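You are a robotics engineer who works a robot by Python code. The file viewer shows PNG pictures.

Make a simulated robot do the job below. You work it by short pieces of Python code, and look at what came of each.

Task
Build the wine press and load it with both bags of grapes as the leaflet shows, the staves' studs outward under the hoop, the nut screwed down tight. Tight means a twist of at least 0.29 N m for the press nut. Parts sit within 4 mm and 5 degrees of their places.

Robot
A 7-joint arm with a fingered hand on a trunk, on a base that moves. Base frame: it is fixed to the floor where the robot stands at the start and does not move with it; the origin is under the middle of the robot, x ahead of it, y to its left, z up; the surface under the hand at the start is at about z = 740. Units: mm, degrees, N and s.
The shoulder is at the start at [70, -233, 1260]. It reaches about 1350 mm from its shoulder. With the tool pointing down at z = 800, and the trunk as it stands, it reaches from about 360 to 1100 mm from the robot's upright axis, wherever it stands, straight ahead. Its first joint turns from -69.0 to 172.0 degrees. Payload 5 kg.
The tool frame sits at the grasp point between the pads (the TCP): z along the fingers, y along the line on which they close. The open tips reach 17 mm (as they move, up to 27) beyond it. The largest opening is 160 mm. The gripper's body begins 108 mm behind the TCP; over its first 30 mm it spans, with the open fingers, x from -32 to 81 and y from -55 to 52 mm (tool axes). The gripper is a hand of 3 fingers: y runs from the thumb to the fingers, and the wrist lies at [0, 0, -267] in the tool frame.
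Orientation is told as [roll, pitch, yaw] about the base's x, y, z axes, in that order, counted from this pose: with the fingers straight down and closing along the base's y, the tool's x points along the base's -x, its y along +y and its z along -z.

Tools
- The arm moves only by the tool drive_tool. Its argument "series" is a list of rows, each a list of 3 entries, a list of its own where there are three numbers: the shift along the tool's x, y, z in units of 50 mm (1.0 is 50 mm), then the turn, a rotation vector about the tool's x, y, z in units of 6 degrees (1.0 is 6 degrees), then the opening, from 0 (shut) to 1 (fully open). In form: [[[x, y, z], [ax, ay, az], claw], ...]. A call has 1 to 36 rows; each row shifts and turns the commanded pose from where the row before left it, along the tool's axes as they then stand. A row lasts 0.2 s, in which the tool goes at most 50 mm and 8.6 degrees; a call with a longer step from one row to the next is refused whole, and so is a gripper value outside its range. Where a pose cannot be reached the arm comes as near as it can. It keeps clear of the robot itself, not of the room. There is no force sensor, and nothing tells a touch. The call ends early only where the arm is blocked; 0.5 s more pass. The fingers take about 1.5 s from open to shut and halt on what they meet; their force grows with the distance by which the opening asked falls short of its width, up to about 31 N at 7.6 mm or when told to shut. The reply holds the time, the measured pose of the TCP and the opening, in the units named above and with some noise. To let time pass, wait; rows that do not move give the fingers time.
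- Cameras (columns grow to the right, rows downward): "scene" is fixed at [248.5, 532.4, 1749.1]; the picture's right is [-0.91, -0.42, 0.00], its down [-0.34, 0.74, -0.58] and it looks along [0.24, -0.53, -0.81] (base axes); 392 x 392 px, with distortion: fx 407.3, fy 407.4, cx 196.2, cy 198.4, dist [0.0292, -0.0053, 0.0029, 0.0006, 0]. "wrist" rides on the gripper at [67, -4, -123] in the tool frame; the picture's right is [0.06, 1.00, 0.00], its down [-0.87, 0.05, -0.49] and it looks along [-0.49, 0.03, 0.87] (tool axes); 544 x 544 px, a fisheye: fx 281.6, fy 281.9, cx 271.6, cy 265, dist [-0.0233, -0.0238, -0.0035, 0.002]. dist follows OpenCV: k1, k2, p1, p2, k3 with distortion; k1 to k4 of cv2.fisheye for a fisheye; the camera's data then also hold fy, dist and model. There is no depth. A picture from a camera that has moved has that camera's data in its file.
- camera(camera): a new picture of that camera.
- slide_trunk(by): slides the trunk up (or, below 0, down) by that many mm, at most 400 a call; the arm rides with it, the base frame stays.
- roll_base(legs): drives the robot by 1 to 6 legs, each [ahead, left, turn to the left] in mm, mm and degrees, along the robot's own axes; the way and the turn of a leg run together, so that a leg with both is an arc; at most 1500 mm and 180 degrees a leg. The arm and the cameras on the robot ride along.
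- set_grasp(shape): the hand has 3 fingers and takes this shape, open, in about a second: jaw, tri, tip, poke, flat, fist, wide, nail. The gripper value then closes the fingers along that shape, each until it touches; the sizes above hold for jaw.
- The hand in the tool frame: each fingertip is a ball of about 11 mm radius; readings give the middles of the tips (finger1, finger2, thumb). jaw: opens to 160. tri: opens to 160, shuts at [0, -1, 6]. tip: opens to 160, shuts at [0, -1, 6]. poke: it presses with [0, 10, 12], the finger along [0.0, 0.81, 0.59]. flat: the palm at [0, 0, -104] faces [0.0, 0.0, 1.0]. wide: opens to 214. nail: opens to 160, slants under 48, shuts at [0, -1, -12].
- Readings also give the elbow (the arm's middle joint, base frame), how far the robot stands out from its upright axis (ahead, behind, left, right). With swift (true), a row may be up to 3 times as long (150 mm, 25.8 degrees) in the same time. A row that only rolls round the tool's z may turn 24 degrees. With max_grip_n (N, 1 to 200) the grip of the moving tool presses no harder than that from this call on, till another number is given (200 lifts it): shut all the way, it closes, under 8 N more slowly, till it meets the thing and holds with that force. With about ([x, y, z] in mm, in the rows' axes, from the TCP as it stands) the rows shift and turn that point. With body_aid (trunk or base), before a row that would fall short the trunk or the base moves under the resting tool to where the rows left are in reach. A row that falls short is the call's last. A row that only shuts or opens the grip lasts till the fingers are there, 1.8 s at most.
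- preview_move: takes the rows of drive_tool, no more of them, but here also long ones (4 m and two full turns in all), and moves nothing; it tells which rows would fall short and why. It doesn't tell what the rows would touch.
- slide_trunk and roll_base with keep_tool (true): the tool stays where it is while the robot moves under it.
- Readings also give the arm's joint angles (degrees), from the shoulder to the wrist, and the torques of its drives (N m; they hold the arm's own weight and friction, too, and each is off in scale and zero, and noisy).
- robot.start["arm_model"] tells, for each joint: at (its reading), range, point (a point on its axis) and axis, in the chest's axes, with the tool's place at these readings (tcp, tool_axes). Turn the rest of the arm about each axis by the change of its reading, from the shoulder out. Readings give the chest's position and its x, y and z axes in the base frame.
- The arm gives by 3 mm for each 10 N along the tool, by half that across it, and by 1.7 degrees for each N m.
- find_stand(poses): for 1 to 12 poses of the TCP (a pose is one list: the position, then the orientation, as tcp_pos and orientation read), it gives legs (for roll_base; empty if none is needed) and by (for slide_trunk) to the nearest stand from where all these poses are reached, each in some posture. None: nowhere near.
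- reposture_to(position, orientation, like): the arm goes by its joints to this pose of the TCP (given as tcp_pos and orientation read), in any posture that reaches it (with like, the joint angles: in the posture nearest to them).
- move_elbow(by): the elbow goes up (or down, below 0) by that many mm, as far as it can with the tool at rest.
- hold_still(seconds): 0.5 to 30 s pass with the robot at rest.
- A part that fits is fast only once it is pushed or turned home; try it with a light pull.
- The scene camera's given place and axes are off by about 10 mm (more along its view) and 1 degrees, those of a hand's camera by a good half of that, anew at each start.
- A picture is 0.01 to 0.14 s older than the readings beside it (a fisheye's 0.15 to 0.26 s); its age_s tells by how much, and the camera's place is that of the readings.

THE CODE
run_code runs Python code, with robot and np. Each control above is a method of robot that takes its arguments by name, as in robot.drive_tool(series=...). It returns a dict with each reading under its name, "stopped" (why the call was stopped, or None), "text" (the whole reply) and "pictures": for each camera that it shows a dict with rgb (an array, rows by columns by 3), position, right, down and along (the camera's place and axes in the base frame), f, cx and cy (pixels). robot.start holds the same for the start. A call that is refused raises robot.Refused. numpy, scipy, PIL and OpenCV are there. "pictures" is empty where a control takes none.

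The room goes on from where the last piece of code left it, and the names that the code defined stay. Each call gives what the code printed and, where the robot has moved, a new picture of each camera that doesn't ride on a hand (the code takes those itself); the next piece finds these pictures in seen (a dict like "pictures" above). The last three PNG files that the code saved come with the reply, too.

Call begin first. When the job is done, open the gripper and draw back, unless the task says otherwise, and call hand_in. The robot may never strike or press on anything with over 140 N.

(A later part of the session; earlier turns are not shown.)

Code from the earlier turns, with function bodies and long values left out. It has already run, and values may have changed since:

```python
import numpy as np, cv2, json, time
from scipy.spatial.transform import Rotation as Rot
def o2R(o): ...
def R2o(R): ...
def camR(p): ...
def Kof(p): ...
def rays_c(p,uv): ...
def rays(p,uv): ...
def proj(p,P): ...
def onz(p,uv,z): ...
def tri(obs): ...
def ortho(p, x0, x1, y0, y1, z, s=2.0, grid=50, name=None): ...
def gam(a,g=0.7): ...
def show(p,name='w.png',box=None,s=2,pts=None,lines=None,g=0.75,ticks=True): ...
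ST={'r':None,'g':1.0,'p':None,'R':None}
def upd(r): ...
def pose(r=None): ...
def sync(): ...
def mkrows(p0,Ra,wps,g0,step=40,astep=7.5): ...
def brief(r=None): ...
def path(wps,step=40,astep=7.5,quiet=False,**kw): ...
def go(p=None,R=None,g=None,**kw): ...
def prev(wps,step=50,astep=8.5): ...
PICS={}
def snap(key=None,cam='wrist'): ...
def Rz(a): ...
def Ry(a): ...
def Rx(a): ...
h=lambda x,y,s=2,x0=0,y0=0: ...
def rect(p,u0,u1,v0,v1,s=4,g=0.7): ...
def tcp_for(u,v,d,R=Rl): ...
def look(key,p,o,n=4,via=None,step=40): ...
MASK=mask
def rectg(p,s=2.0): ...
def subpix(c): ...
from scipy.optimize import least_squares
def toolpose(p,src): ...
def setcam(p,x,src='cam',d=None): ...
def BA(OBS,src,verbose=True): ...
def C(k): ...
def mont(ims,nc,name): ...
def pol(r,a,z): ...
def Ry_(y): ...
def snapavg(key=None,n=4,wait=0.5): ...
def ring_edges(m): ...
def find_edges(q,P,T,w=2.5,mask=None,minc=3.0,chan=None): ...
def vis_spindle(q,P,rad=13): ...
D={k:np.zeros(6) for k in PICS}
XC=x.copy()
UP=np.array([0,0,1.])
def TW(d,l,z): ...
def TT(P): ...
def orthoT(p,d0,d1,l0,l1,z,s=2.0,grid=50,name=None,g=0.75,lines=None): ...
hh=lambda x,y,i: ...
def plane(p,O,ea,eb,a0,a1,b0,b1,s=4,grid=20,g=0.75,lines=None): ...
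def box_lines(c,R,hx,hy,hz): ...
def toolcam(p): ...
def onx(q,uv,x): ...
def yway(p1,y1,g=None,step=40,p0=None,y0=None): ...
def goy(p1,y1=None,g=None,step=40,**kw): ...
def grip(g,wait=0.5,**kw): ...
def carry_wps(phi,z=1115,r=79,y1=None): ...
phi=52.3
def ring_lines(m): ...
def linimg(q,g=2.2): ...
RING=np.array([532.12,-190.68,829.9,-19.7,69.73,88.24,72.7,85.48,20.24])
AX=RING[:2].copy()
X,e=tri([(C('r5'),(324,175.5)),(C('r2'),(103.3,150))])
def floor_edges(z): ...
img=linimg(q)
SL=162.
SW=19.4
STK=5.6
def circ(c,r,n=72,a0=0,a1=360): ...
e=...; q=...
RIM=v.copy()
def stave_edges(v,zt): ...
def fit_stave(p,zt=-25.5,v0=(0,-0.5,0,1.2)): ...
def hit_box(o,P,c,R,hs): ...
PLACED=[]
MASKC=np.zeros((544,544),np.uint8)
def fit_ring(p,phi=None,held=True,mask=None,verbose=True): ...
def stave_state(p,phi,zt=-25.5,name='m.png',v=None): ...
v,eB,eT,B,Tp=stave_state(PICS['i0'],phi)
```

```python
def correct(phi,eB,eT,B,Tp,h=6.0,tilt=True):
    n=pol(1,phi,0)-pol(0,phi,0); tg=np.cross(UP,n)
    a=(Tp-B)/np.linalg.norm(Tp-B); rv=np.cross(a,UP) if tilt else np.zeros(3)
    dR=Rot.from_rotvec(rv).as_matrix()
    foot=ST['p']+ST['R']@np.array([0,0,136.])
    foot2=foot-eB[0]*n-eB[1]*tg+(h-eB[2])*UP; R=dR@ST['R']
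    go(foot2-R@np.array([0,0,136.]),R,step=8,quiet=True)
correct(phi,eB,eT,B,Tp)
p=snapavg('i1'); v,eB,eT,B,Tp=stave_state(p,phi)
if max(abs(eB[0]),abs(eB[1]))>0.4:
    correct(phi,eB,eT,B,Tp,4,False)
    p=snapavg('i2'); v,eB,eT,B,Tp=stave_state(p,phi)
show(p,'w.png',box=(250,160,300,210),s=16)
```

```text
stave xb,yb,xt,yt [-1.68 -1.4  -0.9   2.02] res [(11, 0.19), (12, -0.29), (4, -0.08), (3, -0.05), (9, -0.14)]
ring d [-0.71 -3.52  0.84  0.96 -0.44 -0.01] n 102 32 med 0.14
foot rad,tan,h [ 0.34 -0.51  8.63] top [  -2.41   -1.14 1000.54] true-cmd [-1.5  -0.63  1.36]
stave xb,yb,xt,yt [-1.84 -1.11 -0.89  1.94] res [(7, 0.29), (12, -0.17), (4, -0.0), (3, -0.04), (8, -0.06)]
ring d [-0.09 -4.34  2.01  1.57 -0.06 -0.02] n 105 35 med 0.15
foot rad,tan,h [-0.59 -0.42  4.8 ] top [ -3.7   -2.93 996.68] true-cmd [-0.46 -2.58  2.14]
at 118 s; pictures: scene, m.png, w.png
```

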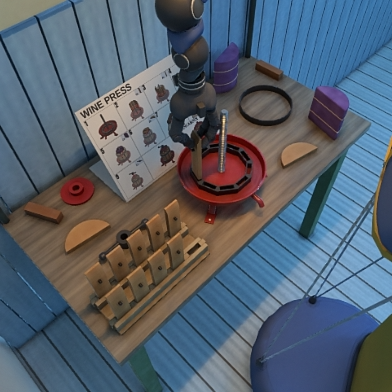

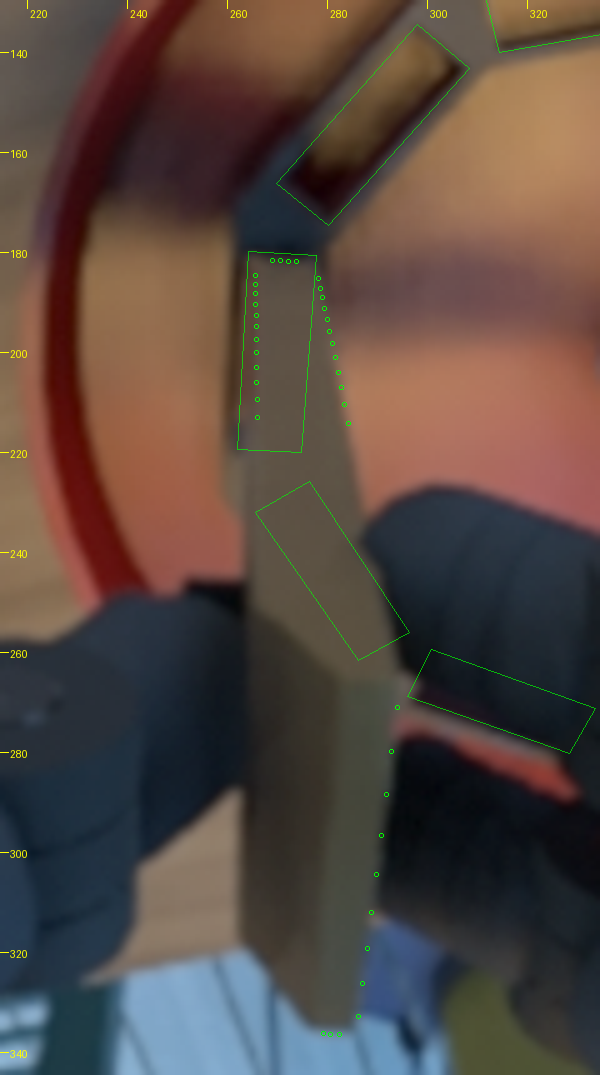

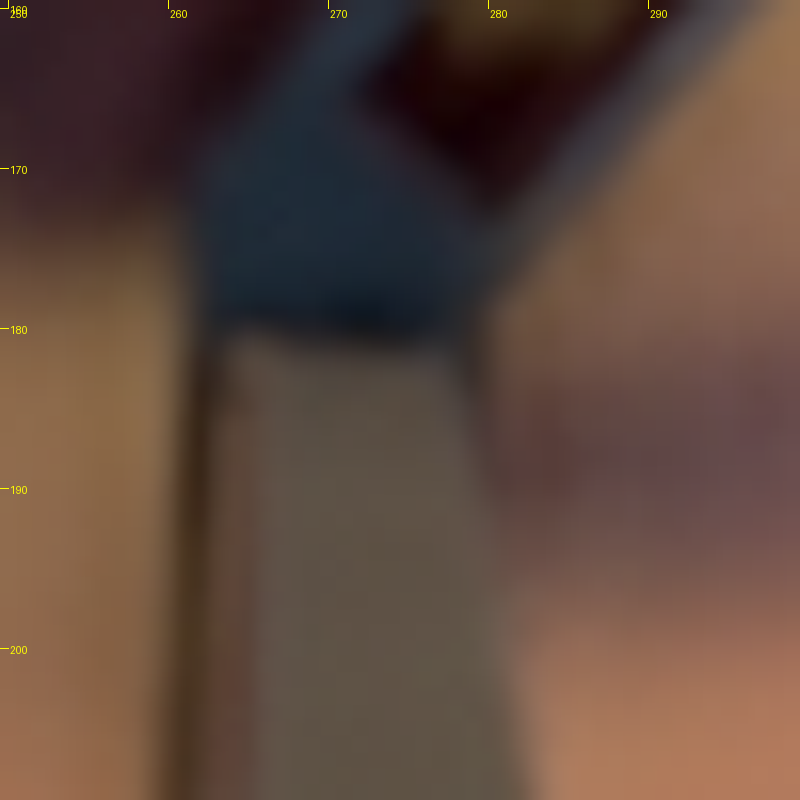

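```python
def rob(r,s): return r/(1+(r/s)**2)**0.35
def fit_ring(p,phi=None,held=True,mask=None,verbose=True):
    mask=MASKC.copy() if mask is None else mask
    if held: cv2.fillPoly(mask,[np.array([(260,178),(282,178),(292,240),(258,245)])],0)
    d=np.zeros(6); L=linimg(p); ch=100*(L[...,0]-L[...,1])/(L[...,0]+L[...,1]+5)
    P,T,E=ring_edges(RING); Pr,Tr=circ([*AX,RIM[1]],RIM[0])
    def vis(q,P):
        ok=vis_spindle(q,P)
        for a in PLACED: ok&=~hit_box(q['position'],P,pol(79,a,889),Rz(a),np.array([9,23,84.]))
        return ok
    wt=np.ones(len(P)) if phi is None else 0.6+0.9*np.exp(-np.linalg.norm(P-pol(79,phi,830),axis=1)**2/60**2)
    for w in (3,2,1.5):
        q=setcam(p,XC,'mix',d); e,n,ok,g=find_edges(q,P,T,w,mask,1.5,chan=L); ok&=vis(q,P)
        e2,n2,ok2,g2=find_edges(q,Pr,Tr,w,mask,2,chan=ch); ok2&=vis(q,Pr)
        def f(u):
            q=setcam(p,XC,'mix',u); return np.r_[(rob(np.sum((proj(q,P)-e)*n,1),.4)*wt)[ok],rob(np.sum((proj(q,Pr)-e2)*n2,1),.5)[ok2]*0.5,u[:3]/1.5*0.4,u[3:]/0.1*0.4]
        s=least_squares(f,d); d=s.x
    if verbose: print('ring d',d,'n',ok.sum(),ok2.sum(),'med',np.median(np.abs(s.fun)).round(2))
    t,R=toolpose(p,'mix'); return t+d[:3],Rot.from_rotvec(d[3:],degrees=True).as_matrix()@R,setcam(p,XC,'mix',d)
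for k in ('i0','i1','i2'): v,eB,eT,B,Tp=stave_state(PICS[k],phi,name=None)
correct(phi,eB,eT,B,Tp,3,False)
p=snapavg('i3'); v,eB,eT,B,Tp=stave_state(p,phi,name=None)
I1=show(p,None,box=(250,160,300,210),s=12)
go(ST['p']-UP*(eB[2]+4),step=3)
p=snapavg('i4'); v,eB,eT,B,Tp=stave_state(p,phi)
mont([I1,show(p,None,box=(250,160,300,210),s=12)],2,'w.png')
```

```text
stave xb,yb,xt,yt [-1.67 -1.38 -1.    2.19] res [None, (11, -0.03), (4, -0.01), (3, -0.0), (9, -0.02)]
ring d [-0.12 -1.3  -0.91  0.01 -0.01 -0.01] n 111 24 med 0.09
foot rad,tan,h [2.19 3.63 9.69] top [  -1.78    2.68 1001.58] true-cmd [-3.3   2.41  7.04]
stave xb,yb,xt,yt [-1.68 -1.4  -0.9   2.02] res [(11, 0.19), (12, -0.29), (4, -0.08), (3, -0.05), (9, -0.14)]
ring d [-0.06 -1.32 -1.99  0.04 -0.05  0.03] n 106 28 med 0.11
foot rad,tan,h [ 0.18 -0.27  5.8 ] top [  0.17  -0.2  997.74] true-cmd [-0.23  1.53  3.16]
stave xb,yb,xt,yt [-1.84 -1.11 -0.89  1.94] res [(7, 0.29), (12, -0.17), (4, -0.0), (3, -0.04), (8, -0.06)]
ring d [-0.37 -0.67 -1.52  0.04 -0.04  0.04] n 106 26 med 0.1
foot rad,tan,h [-0.76 -0.14  1.24] top [ -0.42  -0.05 993.17] true-cmd [-0.75  1.09 -1.4 ]
stave xb,yb,xt,yt [-2.19 -1.36 -0.91  2.  ] res [(10, 0.75), (12, -0.31), (4, -0.18), (3, -0.05), (9, -0.04)]
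ring d [ 0.27  0.12 -1.99  0.05 -0.04 -0.  ] n 105 26 med 0.09
foot rad,tan,h [0.3  0.41 3.02] top [  0.21   0.02 994.96] true-cmd [-0.73  1.01 -1.37]
at [ 582.9 -125.5  965.9] err [-0.17  2.88  2.12] aerr [0.2  0.01 0.1 ] open 9.5 q [94.5, 28.8, -125.5, 118.6, -59.7, -11.5, -56.8]
stave xb,yb,xt,yt [-2.02 -1.48 -0.91  1.91] res [(11, 0.11), (12, -0.45), (4, -0.14), (3, -0.06), (9, 0.13)]
ring d [-0.21 -1.63 -1.76  0.03 -0.04  0.  ] n 110 30 med 0.1
foot rad,tan,h [ 0.25  0.02 -3.13] top [  0.1   -0.25 988.81] true-cmd [-0.64  0.69 -0.5 ]
at 120 s; pictures: scene, m.png, w.png
```

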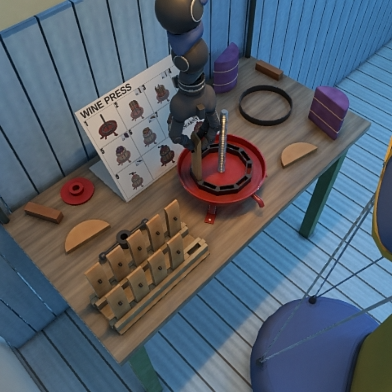

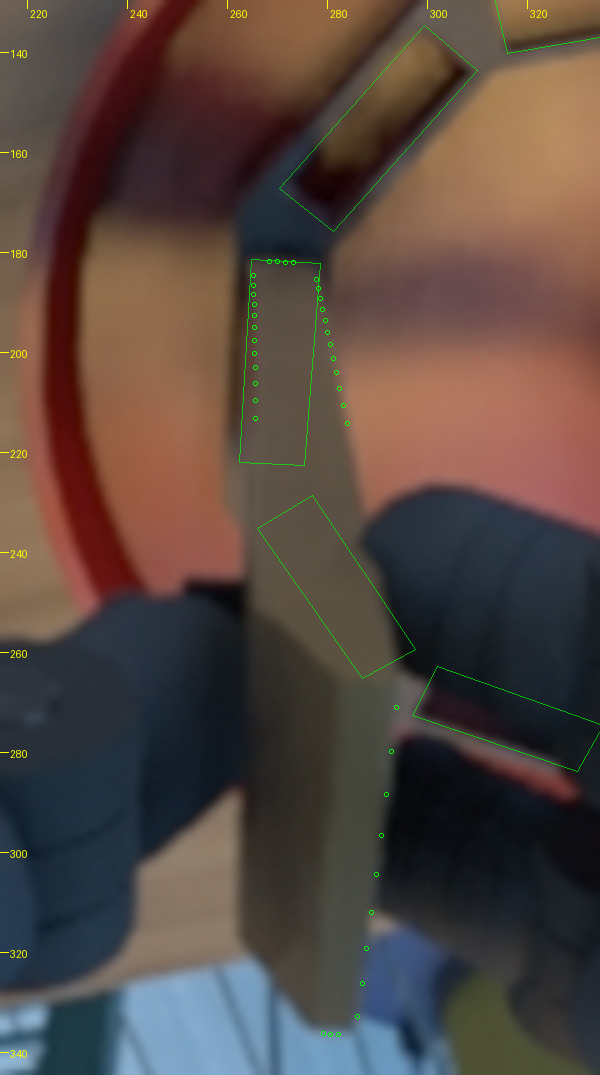

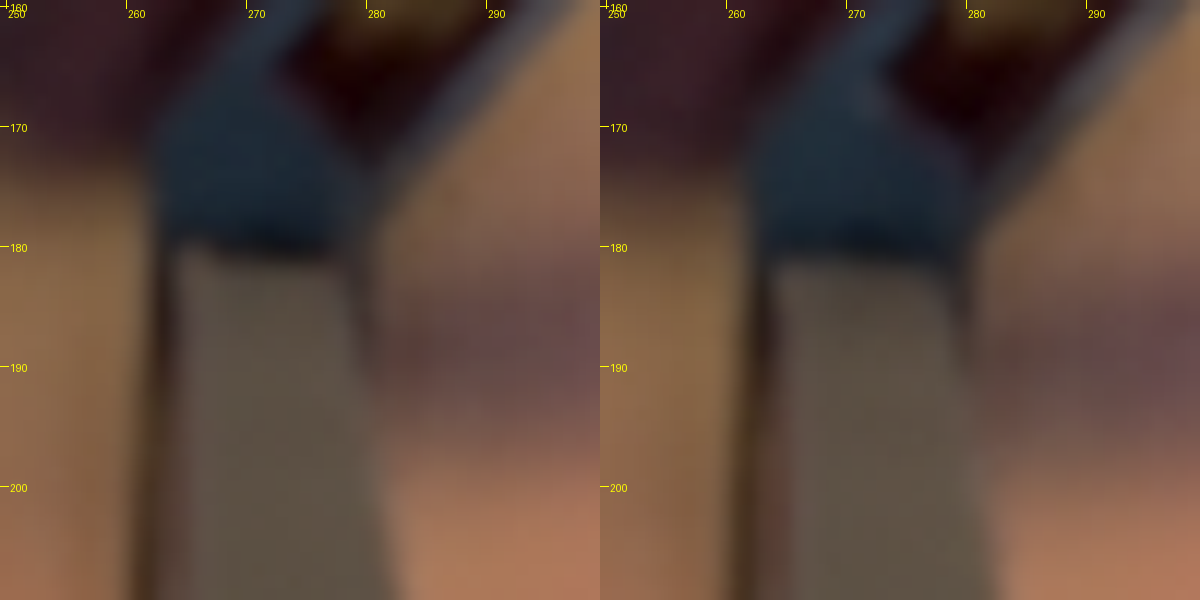

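```python
v0=v.copy()
for dz in (8,8,3,2):
    go(ST['p']-UP*dz,step=4,quiet=True)
    p=snapavg('i5'); v,eB,eT,B,Tp=stave_state(p,phi,v=v0,name=None); print(ST['r']['joint torques'],ST['r']['opening'],ST['r']['fingertips'])
show(p,'w.png')
```

```text
ring d [ 0.27 -0.5  -1.92  0.05 -0.04  0.02] n 106 29 med 0.08
foot rad,tan,h [  0.29  -0.81 -11.19] top [  0.04  -1.36 980.75] true-cmd [ 0.17 -0.   -0.57]
[32.12, -0.1, 19.1, 4.27, -0.41, 0.44, -0.5] 9.5 [[15.1, 15.2, 5.7], [-14.4, 15.2, 5.6], [0.5, -13.9, 3.9]]
ring d [-0.1  -1.57 -1.77  0.02 -0.01 -0.01] n 109 27 med 0.07
foot rad,tan,h [ -0.94  -2.02 -19.18] top [ -0.79  -1.93 972.75] true-cmd [ 0.16 -1.12 -0.56]
[32.22, -0.13, 18.78, 4.94, -0.5, 0.44, -0.53] 9.5 [[15.1, 15.2, 5.7], [-14.4, 15.2, 5.6], [0.5, -13.9, 3.9]]
ring d [ 0.64 -0.79 -1.86  0.05 -0.05  0.02] n 111 32 med 0.09
foot rad,tan,h [ -0.34  -1.64 -21.67] top [  0.05  -1.52 970.27] true-cmd [ 0.33 -0.23 -0.04]
[32.28, -0.57, 19.24, 4.6, -0.52, 0.42, -0.45] 9.5 [[15.1, 15.2, 5.7], [-14.4, 15.2, 5.6], [0.5, -13.9, 3.9]]
ring d [-0.7  -0.73 -0.96  0.04 -0.04  0.01] n 109 31 med 0.1
foot rad,tan,h [ -0.03  -1.35 -23.13] top [  0.23  -1.1  968.81] true-cmd [0.13 0.17 0.49]
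[32.28, -0.39, 18.92, 4.79, -0.53, 0.43, -0.47] 9.5 [[15.1, 15.2, 5.7], [-14.4, 15.2, 5.6], [0.5, -13.9, 3.9]]
at 125 s; pictures: scene, w.png
```

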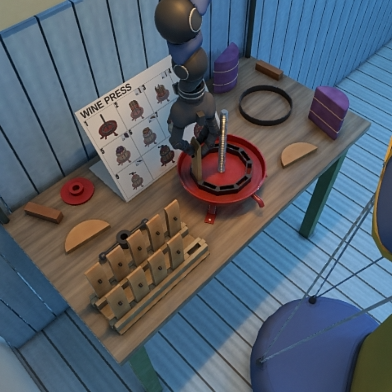

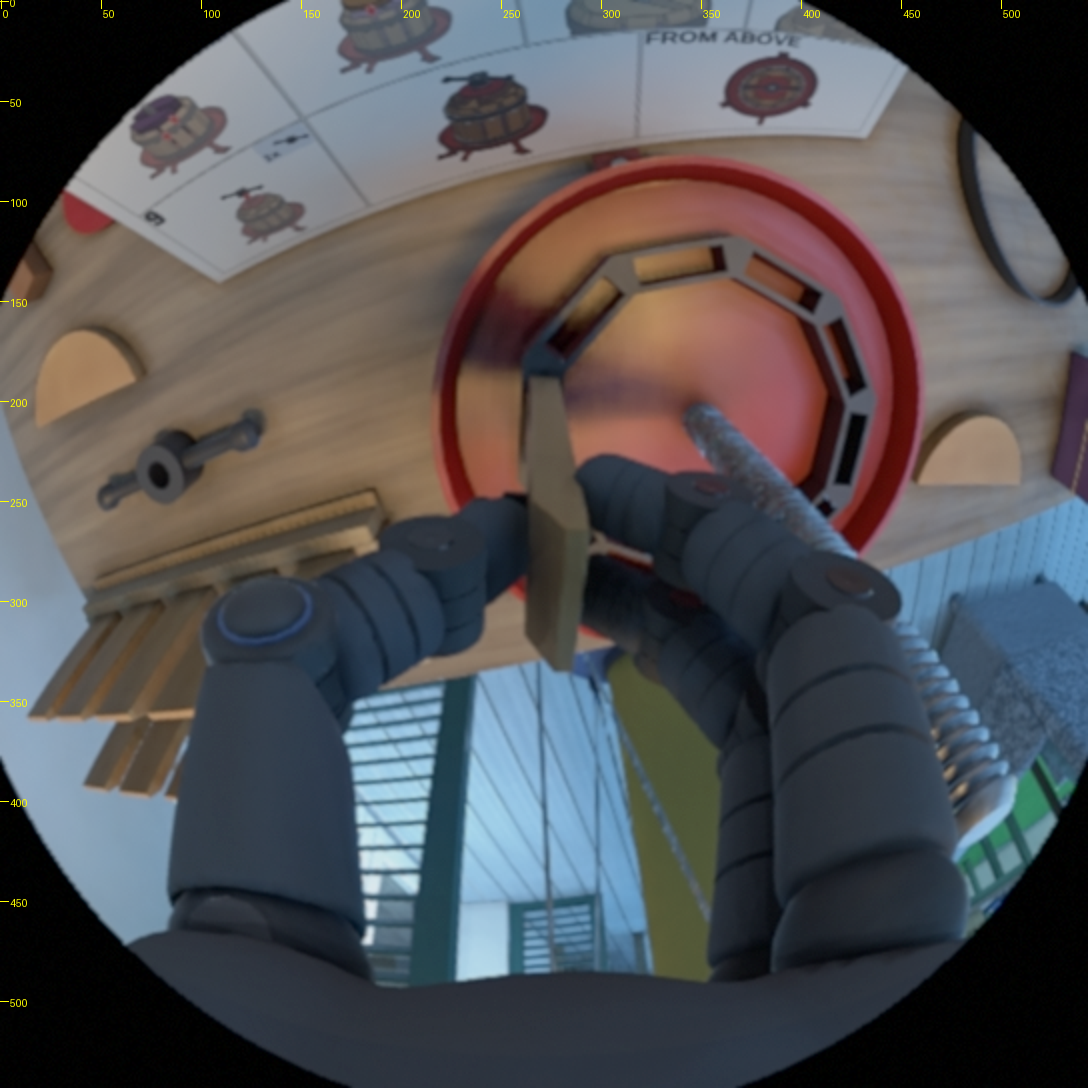

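```python
grip(0.15)
p=snapavg('i6'); I1=show(p,None,box=(150,130,400,400),s=3)
goy(pol(79,phi,1010),step=15)
PLACED.append(phi)
p=snapavg('i7'); t,R,q=fit_ring(p,held=False)
I2=show(q,None,box=(150,130,400,400),s=3,lines=box_lines(pol(79.1,phi,888.7),Rz(phi),5.6,19.4,81))
mont([I1,I2],2,'m.png')
```

```text
open 24.8 [[15.0, 22.4, 6.8], [-14.8, 21.9, 6.0], [0.0, -24.2, 5.6]] None
at [ 580.6 -127.8 1012.8] err [0.17 0.37 2.8 ] aerr [ 0.08 -0.06 -0.1 ] open 24.8 q [98.5, 30.9, -123.7, 122.7, -61.2, -9.4, -55.1]
ring d [ 0.7   0.2  -2.29  0.05 -0.06  0.01] n 104 29 med 0.18
at 129 s; pictures: scene, m.png
```

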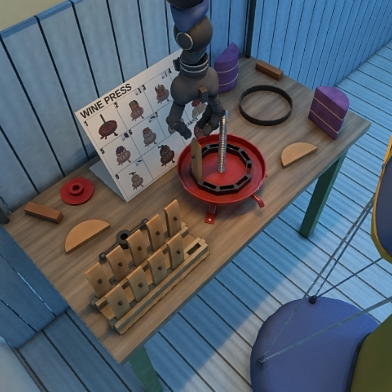

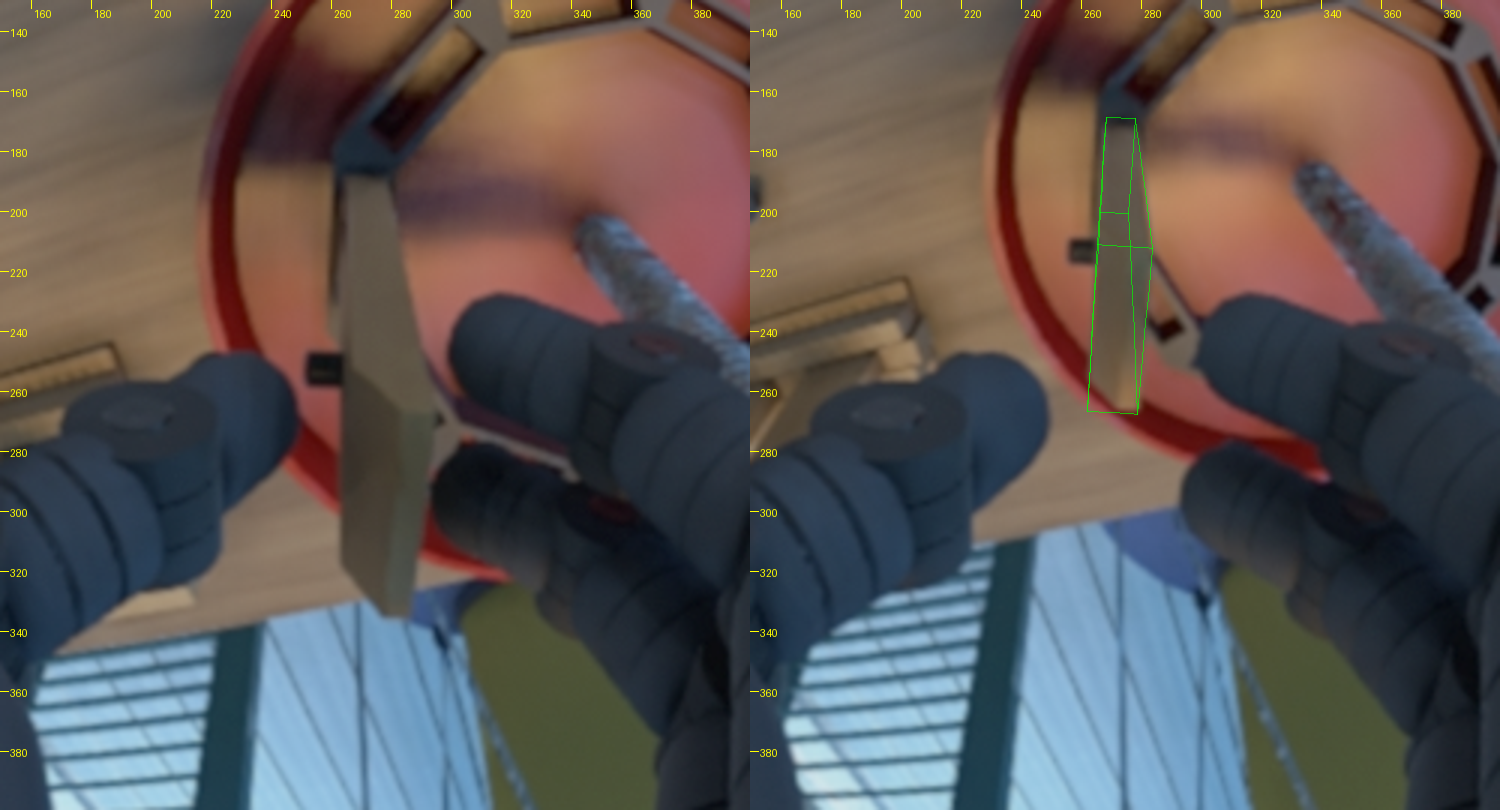

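```python
def pick_stave(d,l):
    p0=ST['p'].copy(); z=max(p0[2],1085)
    w=[([p0[0],p0[1],z],Ry_(ST['yaw']),None,25)]; mid=TW(d,l,z)
    w+=yway(mid,250.3,0.2,45,[p0[0],p0[1],z]); w+=[(TW(d,l,950),None,None,40),(TW(d,l,886),None,None,16)]
    path(w,quiet=True,astep=8.5); ST['yaw']=250.3
    p=snapavg('pk',2); I1=show(C(p),None,box=(200,140,350,370),s=3,lines=box_lines(TW(d,l,831),Ry_(70.3),19.5,5.7,81))
    r=grip(0,max_grip_n=20)
    assert 7<r['opening']<12.5
    path([(TW(d,l,922),None,None,9),(TW(d,l,1115),None,None,40)],quiet=True)
    return I1
def hover_stave(phi):
    y1=phi+90
    if y1>255: y1-=360
    w,y1=carry_wps(phi,y1=y1); w+=[(pol(79,phi,1010),None,None,35),(pol(78.5,phi,980),None,None,15)]; path(w,quiet=True,astep=8.5); ST['yaw']=y1
    p=snapavg('i0'); v,eB,eT,B,Tp=stave_state(p,phi)
    assert abs(eB[0])<7 and abs(eB[1])<7 and 6<eB[2]<20 and abs(v[0])<4 and abs(v[1])<6
    correct(phi,eB,eT,B,Tp,6)
    for i in range(5):
        p=snapavg('i1'); v1,eB,eT,B,Tp=stave_state(p,phi,v=v)
        if abs(eB[0])<0.45 and abs(eB[1])<0.55 and eB[2]<5: break
        correct(phi,eB*[.8,.8,1],eT,B,Tp,3,False)
    return v,eB,p
def insert_stave(phi,v,eB):
    go(ST['p']-UP*(eB[2]+5),step=3,quiet=True)
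    p=snapavg('i4',2); v1,eB,eT,B,Tp=stave_state(p,phi,v=v)
    v2=fit_stave(p,v0=v)
    assert eB[2]<-3.2 and abs(eB[0])<1.8 and abs(eB[1])<2 and np.abs(v2-v)[2:].max()<0.7, 'not in'
    correct(phi,eB*[.7,.7,1],eT,B,Tp,-14,False)
    p=snapavg('i5',2); v1,eB,eT,B,Tp=stave_state(p,phi,v=v)
    assert eB[2]<-12
    correct(phi,eB*[.7,.7,1],eT,B,Tp,-22.6,False)
    p=snapavg('i5',2); v1,eB,eT,B,Tp=stave_state(p,phi,v=v); v2=fit_stave(p,v0=v)
    assert eB[2]<-20.5 and np.abs(v2-v)[2:].max()<1.0
    grip(0.15); goy(pol(79,phi,1010),step=15,quiet=True); PLACED.append(phi)
    p=snapavg('i7',2); t,R,q=fit_ring(p,held=False)
    return show(q,None,box=(200,140,350,370),s=3,lines=box_lines(pol(79.1,phi,888.7),Rz(phi),5.6,19.4,81))
phi=16.3
I1=pick_stave(-118.4,290.5)
v,eB,p=hover_stave(phi)
mont([I1,show(p,None,box=(250,150,300,227),s=9)],2,'w.png')
```

```text
open 9.7 [[15.2, 15.8, 6.1], [-15.7, 15.7, 6.5], [0.3, -12.7, 4.4]] None
stave xb,yb,xt,yt [-0.8  -3.05 -1.02  2.49] res [(8, 0.62), (10, -0.49), (4, -0.07), (3, -0.02), (8, -0.01)]
ring d [ 0.08  0.25 -2.03  0.02 -0.06 -0.01] n 113 40 med 0.14
foot rad,tan,h [ 1.83  1.64 13.98] top [  -3.9     1.96 1005.88] true-cmd [-1.01  0.67  0.38]
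ring d [-0.48  0.18 -1.98  0.02 -0.05 -0.03] n 109 36 med 0.11
foot rad,tan,h [0.54 1.1  5.27] top [  0.18   0.43 997.26] true-cmd [-0.91  1.26 -0.24]
ring d [-0.21 -0.34 -1.7   0.02 -0.05 -0.02] n 107 36 med 0.11
foot rad,tan,h [ 0.6  -0.39  3.76] top [  0.38  -1.04 995.76] true-cmd [-0.16  0.86  0.52]
ring d [ 0.13  0.09 -1.95  0.02 -0.06  0.  ] n 109 36 med 0.09
foot rad,tan,h [0.06 0.12 2.46] top [ -0.34  -0.53 994.45] true-cmd [-0.42  0.99 -0.03]
at 150 s; pictures: scene, m.png, w.png
```

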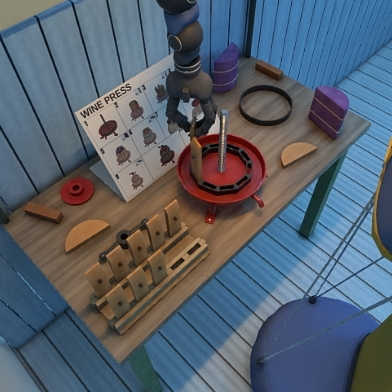

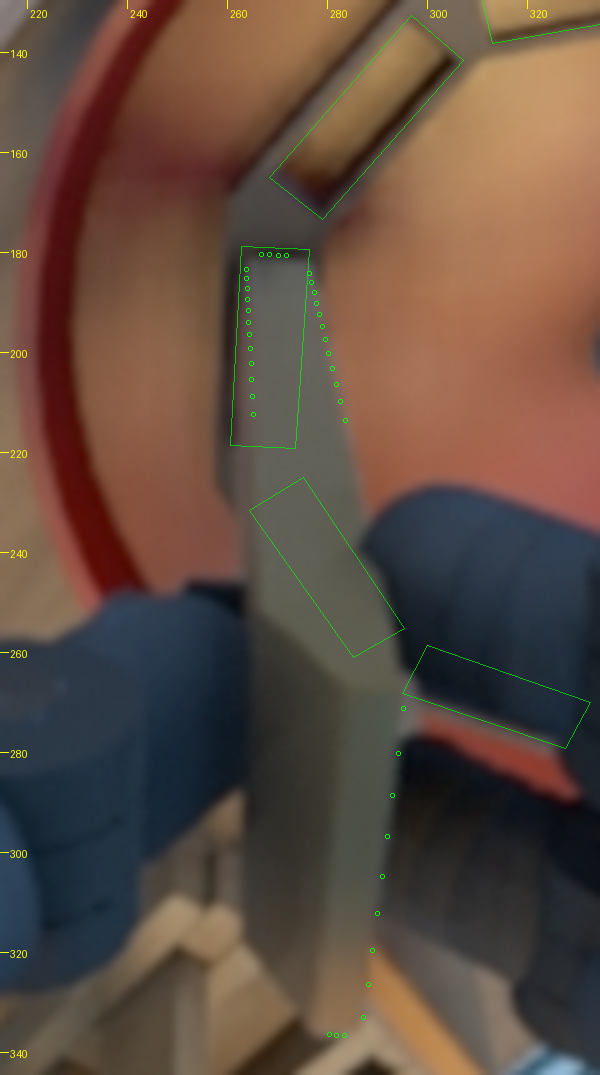

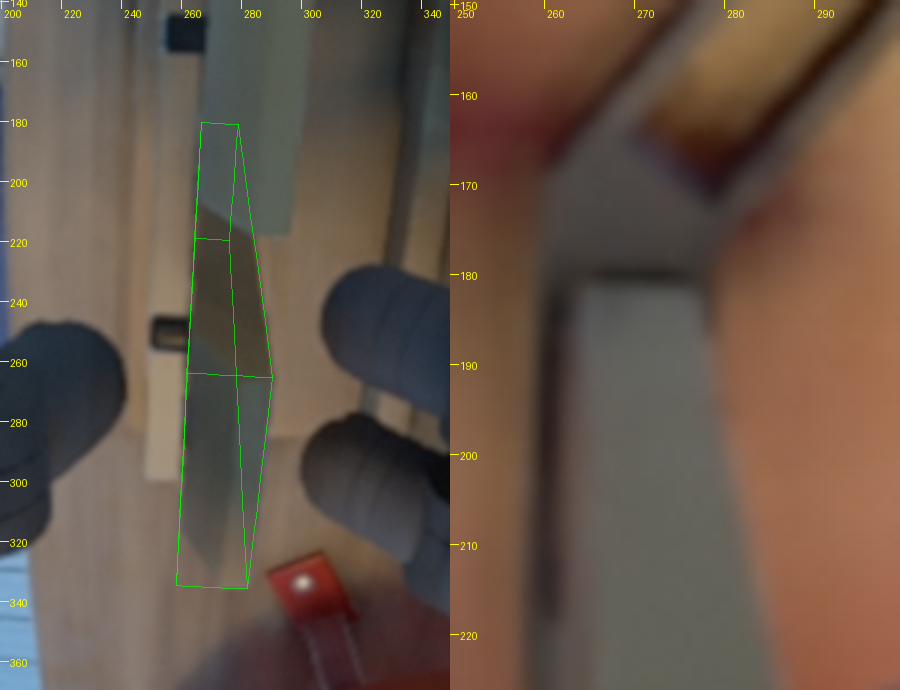

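```python
STK=5.9
I2=insert_stave(phi,v,eB)
phi=-19.7
I1=pick_stave(-118.4,350.5)
v,eB,p=hover_stave(phi)
mont([I2,I1,show(p,None,box=(250,150,300,227),s=9)],3,'w.png')
```

```text
ring d [ 0.19 -0.19 -2.31  0.02 -0.06  0.01] n 111 34 med 0.1
foot rad,tan,h [-0.34 -0.31 -5.38] top [ -0.66  -1.   986.61] true-cmd [-0.61  0.45 -0.41]
stave xb,yb,xt,yt [-2.42 -3.08 -1.02  2.31] res [(10, 0.05), (12, -0.03), (4, -0.1), (3, -0.0), (8, -0.05)]
ring d [-0.11 -0.11 -0.94  0.02 -0.05  0.01] n 109 34 med 0.09
foot rad,tan,h [  0.38  -0.02 -13.62] top [ -0.05  -0.59 978.38] true-cmd [-0.28  0.73 -0.03]
ring d [-0.08 -0.36 -1.79  0.02 -0.06  0.01] n 115 34 med 0.1
foot rad,tan,h [ -0.46  -0.2  -22.25] top [ -1.04  -0.83 969.75] true-cmd [-0.88  0.3   0.33]
stave xb,yb,xt,yt [-1.56 -3.13 -1.03  2.28] res [(12, -0.12), (12, 0.23), (4, 0.32), (3, 0.02), (9, -0.03)]
open 23.2 [[15.5, 22.5, 6.1], [-14.9, 22.2, 6.0], [0.4, -24.2, 5.3]] None
ring d [ 0.38  0.01 -2.04  0.01 -0.07 -0.11] n 98 38 med 0.2
open 7.2 [[15.3, 14.3, 7.2], [-15.0, 13.1, 5.6], [-0.1, -14.7, 5.3]] None
stave xb,yb,xt,yt [ 1.22 -4.63 -1.65  0.22] res [(11, 0.18), (12, -0.19), (4, -0.08), (3, -0.05), (9, 0.01)]
ring d [-0.4  -0.05 -2.34 -0.01 -0.03 -0.04] n 106 31 med 0.14
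foot rad,tan,h [ 2.37 -0.14 12.98] top [  -2.45    2.41 1004.88] true-cmd [-1.26  1.31 -0.62]
ring d [-0.35  0.86 -2.68 -0.01 -0.06 -0.05] n 105 31 med 0.12
foot rad,tan,h [ 0.71 -0.13  6.78] top [  0.16   0.31 998.78] true-cmd [-0.94  1.45  0.32]
ring d [ 0.1  -0.24 -2.38 -0.01 -0.05 -0.05] n 106 30 med 0.12
foot rad,tan,h [ 0.23 -0.6   2.75] top [ -0.23  -0.17 994.75] true-cmd [-0.99  0.85  0.07]
ring d [-0.23  0.24 -1.99 -0.02 -0.05 -0.04] n 111 32 med 0.13
foot rad,tan,h [0.89 0.25 2.65] top [  0.51   0.69 994.65] true-cmd [-0.    0.89 -0.28]
ring d [ 0.76 -0.06 -2.09 -0.01 -0.06 -0.03] n 111 31 med 0.11
foot rad,tan,h [0.11 0.26 2.98] top [ -0.36   0.7  994.97] true-cmd [-0.06  1.15 -0.3 ]
at 182 s; pictures: scene, m.png, w.png
```

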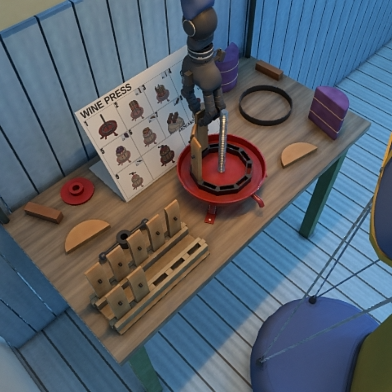

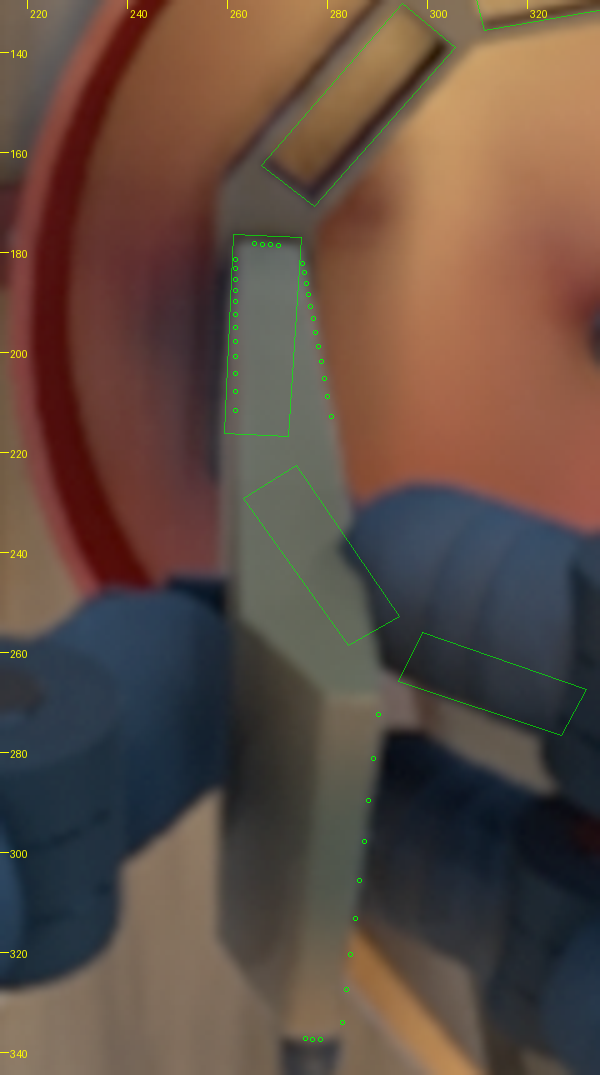

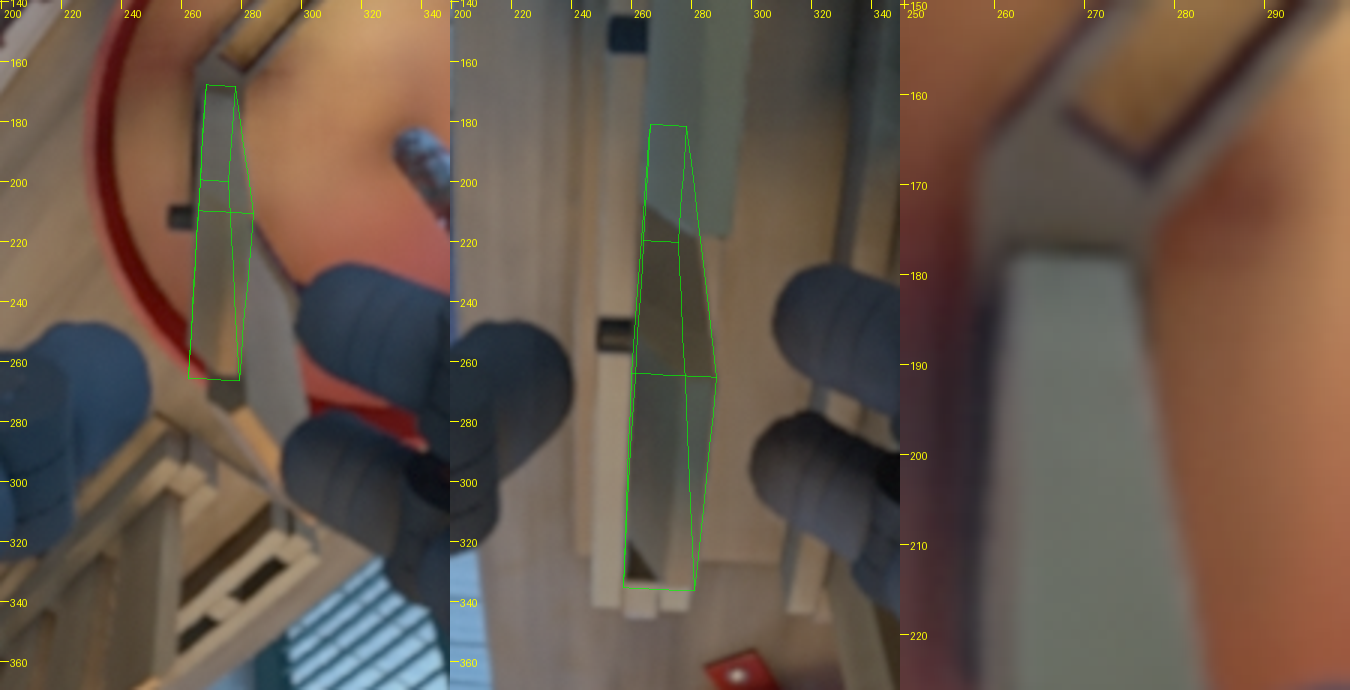

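```python
def stave_edges(v,zt):
    xb,yb,xt,yt,yw=v; zb=zt+SL; P=[];T=[];E=[]; Q=Rz(yw)
    c=lambda z:np.array([xt+(xb-xt)*(z-zt)/SL,yt+(yb-yt)*(z-zt)/SL,z])
    for z in np.linspace(40,zb-14,12):
        P.append(c(z)+Q@[SW,-STK,0]); T.append([0,0,1.]); E.append(0)
        P.append(c(z)+Q@[SW,STK,0]); T.append([0,0,1.]); E.append(1)
    for y in (-2.5,-1,0.5,2): P.append(c(zb)+Q@[SW,y,0]); T.append([0,1.,0]); E.append(2)
    for y in (2.5,3.2,4): P.append(c(zt)+Q@[-SW,y,0]); T.append([0,1.,0]); E.append(3)
    for x in np.linspace(-18,18,19): P.append(c(zt)+Q@[x,STK,0]); T.append([1.,0,0]); E.append(4)
    return np.array(P),np.array(T),np.array(E)
def fit_stave(p,zt=-25.5,v0=(0,-2.5,-1,1.2,0),verbose=True):
    q=toolcam(p); L=linimg(q); v0=np.array(v0,float); v=v0.copy()
    for w in (3.5,2,1.5):
        P,T,E=stave_edges(v,zt); e,n,ok,g=find_edges(q,P,T,w,None,1.5,chan=L)
        f=lambda u:np.r_[rob(np.sum((proj(q,stave_edges(u,zt)[0])-e)*n,1)[ok],.4),(u-v0)*[.03,.03,.03,.03,.15]]
        s=least_squares(f,v); v=s.x
    r=np.sum((proj(q,stave_edges(v,zt)[0])-e)*n,1)
    if verbose: print('stave xb,yb,xt,yt,yaw',v,'res',[ (int((ok&(E==i)).sum()),round(float(np.median(r[ok&(E==i)])),2)) if (ok&(E==i)).any() else None for i in range(5)])
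    return v
for k in ('i0','i1','i2','i3','s4','i4'): fit_stave(PICS[k])
```

```text
stave xb,yb,xt,yt,yaw [ 1.19 -5.01 -1.57  0.12  0.93] res [(11, 0.19), (12, -0.22), (4, -0.06), (3, -0.11), (19, 0.03)]
stave xb,yb,xt,yt,yaw [ 1.13 -4.82 -1.56  0.13  0.68] res [(10, 0.79), (12, -0.14), (4, -0.03), (3, -0.08), (17, 0.04)]
stave xb,yb,xt,yt,yaw [-1.89 -0.67 -0.93  1.67 -0.25] res [(7, -0.1), (11, 0.17), (4, 0.08), (3, 0.01), (17, -0.01)]
stave xb,yb,xt,yt,yaw [-2.28 -1.28 -0.91  1.68 -0.08] res [(10, 0.38), (12, -0.09), (4, -0.06), (3, -0.04), (18, 0.02)]
stave xb,yb,xt,yt,yaw [-2.01 -1.46 -1.09  1.87  0.5 ] res [(11, -0.23), (12, 0.31), (4, 0.12), (3, 0.03), (19, 0.01)]
stave xb,yb,xt,yt,yaw [-2.44 -3.07 -1.02  2.27 -0.01] res [(10, 0.05), (12, -0.05), (4, -0.04), (3, -0.01), (18, -0.05)]
at 182 s; pictures: none, as the robot has not moved
```

```python
def stave_state(p,phi,zt=-25.5,name='m.png',v=None):
    if v is None: v=fit_stave(p,zt)
    t,R,q=fit_ring(p,phi,verbose=False)
    B=t+R@np.array([v[0],v[1],zt+SL]); Tp=t+R@np.array([v[2],v[3],zt]); n=pol(1,phi,0)-pol(0,phi,0); tg=np.cross(UP,n)
    c=pol(79.1,phi,829.9); eB=np.array([(B-c)@n,(B-c)@tg,B[2]-c[2]]); eT=np.array([(Tp-c)@n,(Tp-c)@tg,Tp[2]])
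    yv=-(R@Rz(v[4])@[0,1,0]); ST['eyaw']=np.degrees(np.arctan2(yv@tg,yv@n))
    print('foot rad,tan,h',eB,'top',eT,'yaw',ST['eyaw'].round(2),'true-cmd',t-ST['p'])
    if name:
        Pm,_,_=stave_edges(v,zt); 
        show(q,name,box=(215,130,335,345),s=4,lines=ring_lines(RING),pts=t+Pm@R.T)
    return v,eB,eT,B,Tp
def correct(phi,eB,eT,B,Tp,h=6.0,tilt=True):
    n=pol(1,phi,0)-pol(0,phi,0); tg=np.cross(UP,n)
    a=(Tp-B)/np.linalg.norm(Tp-B); rv=np.cross(a,UP)-UP*np.radians(np.clip(ST['eyaw'],-2,2))*0.8 if tilt else np.zeros(3)
    dR=Rot.from_rotvec(rv).as_matrix()
    foot=ST['p']+ST['R']@np.array([0,0,136.])
    foot2=foot-eB[0]*n-eB[1]*tg+(h-eB[2])*UP; R=dR@ST['R']
    go(foot2-R@np.array([0,0,136.]),R,step=6,quiet=True)
def settle_stave(phi,v=None):
    for i in range(6):
        p=snapavg('i1'); v,eB,eT,B,Tp=stave_state(p,phi,v=v)
        big=abs(ST['eyaw'])>0.5 or np.abs(eT[:2]-eB[:2]).max()>2
        if abs(eB[0])<0.4 and abs(eB[1])<0.5 and eB[2]<5 and not big: break
        correct(phi,eB*[.8,.8,1],eT,B,Tp,3,big)
    return v,eB,p
def hover_stave(phi):
    y1=phi+90
    if y1>255: y1-=360
    w,y1=carry_wps(phi,y1=y1); w+=[(pol(79,phi,1010),None,None,35),(pol(78.5,phi,980),None,None,15)]; path(w,quiet=True,astep=8.5); ST['yaw']=y1
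    p=snapavg('i0'); v,eB,eT,B,Tp=stave_state(p,phi)
    assert abs(eB[0])<8 and abs(eB[1])<8 and 6<eB[2]<20 and abs(v[0])<5 and abs(v[1])<8
    correct(phi,eB,eT,B,Tp,6)
    return settle_stave(phi,v)
v,eB,p=settle_stave(phi,fit_stave(PICS['i0']))
I2=insert_stave(phi,v,eB)
phi=-55.7
I1=pick_stave(-118.4,410.2)
v,eB,p=hover_stave(phi)
mont([I2,I1,show(p,None,box=(250,150,300,227),s=9)],3,'w.png')
```

```text
stave xb,yb,xt,yt,yaw [ 1.19 -5.01 -1.57  0.12  0.93] res [(11, 0.19), (12, -0.22), (4, -0.06), (3, -0.11), (19, 0.03)]
foot rad,tan,h [0.47 0.27 2.97] top [ -0.27   0.62 994.97] yaw -1.19 true-cmd [-0.08  1.14 -0.31]
foot rad,tan,h [-0.63  0.64  2.82] top [ -0.31  -0.06 994.82] yaw -0.2 true-cmd [-0.55  1.21 -0.47]
foot rad,tan,h [ 0.03 -0.05  2.63] top [  0.31  -0.81 994.63] yaw -0.23 true-cmd [-0.51  0.95 -0.84]
foot rad,tan,h [ 0.55  0.39 -4.83] top [  0.86  -0.31 987.18] yaw -0.18 true-cmd [ 0.17  1.23 -0.66]
stave xb,yb,xt,yt,yaw [ 0.08 -4.54 -1.66  0.14  1.12] res [(12, -0.28), (12, 0.11), (4, 0.03), (3, -0.03), (17, -0.01)]
foot rad,tan,h [  0.09   0.75 -13.93] top [  0.37  -0.02 978.08] yaw -0.19 true-cmd [ 0.27  1.79 -0.59]
foot rad,tan,h [ -0.73   0.26 -21.98] top [ -0.53  -0.46 970.02] yaw -0.16 true-cmd [-0.48  2.14  0.03]
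stave xb,yb,xt,yt,yaw [ 1.09 -6.14 -1.33  0.22  1.61] res [(11, -0.1), (12, 0.06), (4, 0.01), (3, 0.09), (18, 0.02)]
open 23.9 [[15.4, 21.6, 6.5], [-14.8, 22.8, 6.2], [0.6, -24.3, 4.4]] None
ring d [-0.26  0.75 -3.07  0.   -0.06 -0.05] n 101 32 med 0.18
open 6.2 [[15.0, 12.7, 6.5], [-14.8, 13.5, 6.4], [-0.5, -14.7, 4.8]] None
Traceback (most recent call last):
  File "code40", line 38, in <module>
    I1=pick_stave(-118.4,410.2)
  File "code37", line 9, in pick_stave
    assert 7<r['opening']<12.5
           ^^^^^^^^^^^^^^^^^^^
AssertionError
at 203 s; pictures: scene, m.png
```

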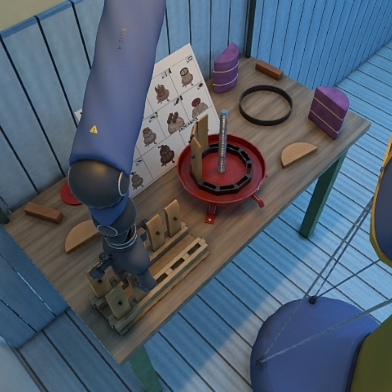

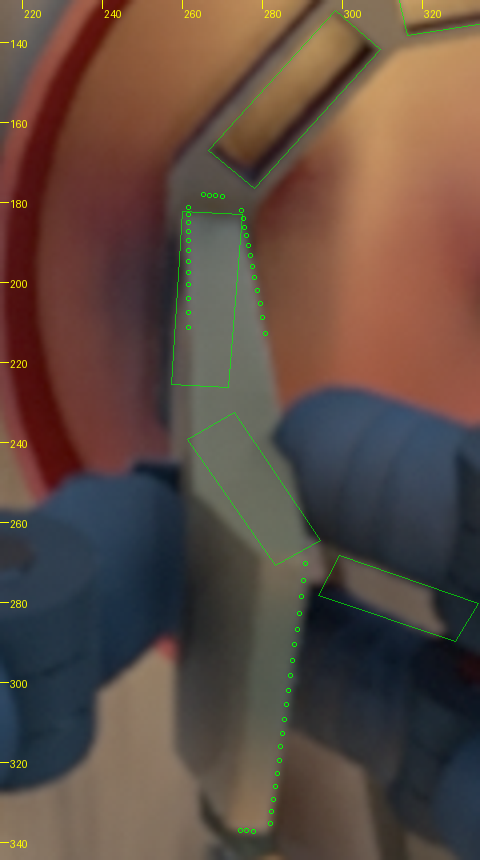

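```python
p=snapavg('pk2'); print(ST['r']['opening'],ST['r']['fingertips'])
mont([I2,show(C('pk'),None,box=(200,140,350,370),s=3),show(C(p),None,box=(200,140,350,370),s=3,lines=box_lines(TW(-118.4,410.2,831),Ry_(70.3),19.5,5.7,81))],3,'w.png')
```

```text
6.2 [[15.0, 12.7, 6.5], [-14.8, 13.5, 6.4], [-0.5, -14.7, 4.8]]
at 203 s; pictures: scene, w.png
```

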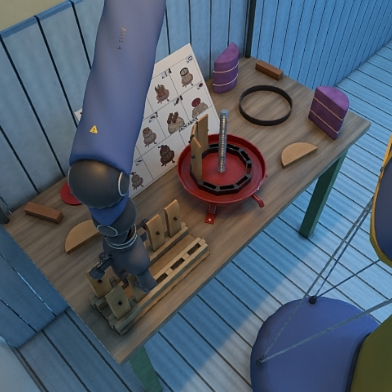

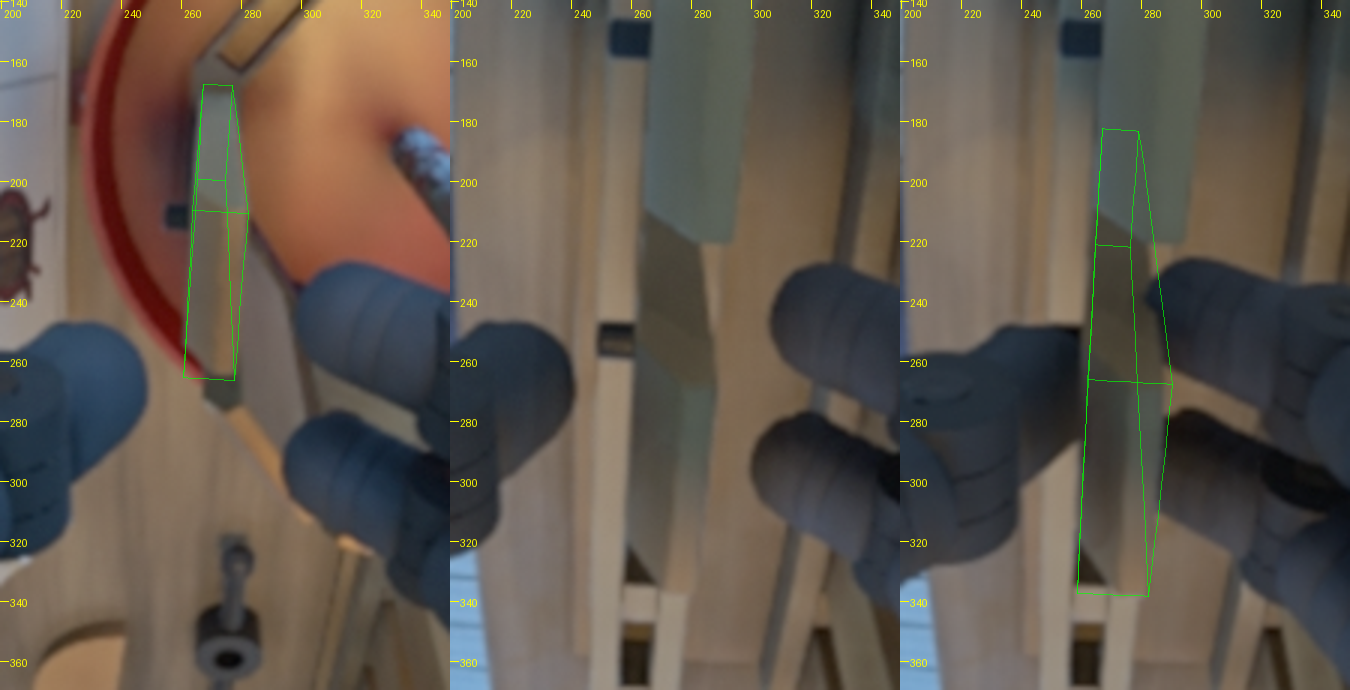

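```python
def pick_stave(d,l):
    p0=ST['p'].copy(); z=max(p0[2],1085)
    w=[([p0[0],p0[1],z],Ry_(ST['yaw']),None,25)]; mid=TW(d,l,z)
    w+=yway(mid,250.3,0.2,45,[p0[0],p0[1],z]); w+=[(TW(d,l,950),None,None,40),(TW(d,l,886),None,None,16)]
    path(w,quiet=True,astep=8.5); ST['yaw']=250.3
    p=snapavg('pk',2); I1=show(C(p),None,box=(200,140,350,370),s=3,lines=box_lines(TW(d,l,831),Ry_(70.3),19.5,5.7,81))
    r=grip(0,max_grip_n=20)
    assert 4.5<r['opening']<13
    path([(TW(d,l,922),None,None,9),(TW(d,l,1115),None,None,40)],quiet=True)
    return I1
path([(TW(-118.4,410.2,922),None,None,9),(TW(-118.4,410.2,1115),None,None,40)],quiet=True)
v,eB,p=hover_stave(phi)
show(p,'w.png',box=(250,150,300,227),s=9)
```

```text
stave xb,yb,xt,yt,yaw [-3.7  -3.82 -2.53  0.37 -1.93] res [(12, 0.03), (12, -0.1), (4, -0.02), (3, -0.01), (19, -0.03)]
foot rad,tan,h [ 2.18  3.29 14.05] top [  -2.22    1.87 1005.94] yaw 1.86 true-cmd [-1.2   0.66  0.43]
foot rad,tan,h [-0.54  0.    5.36] top [ -0.85   0.67 997.32] yaw 0.07 true-cmd [-1.17  1.75 -0.05]
foot rad,tan,h [0.34 0.27 2.61] top [  0.13   0.89 994.56] yaw 0.09 true-cmd [-0.69  1.43 -0.44]
at 218 s; pictures: scene, m.png, w.png
```

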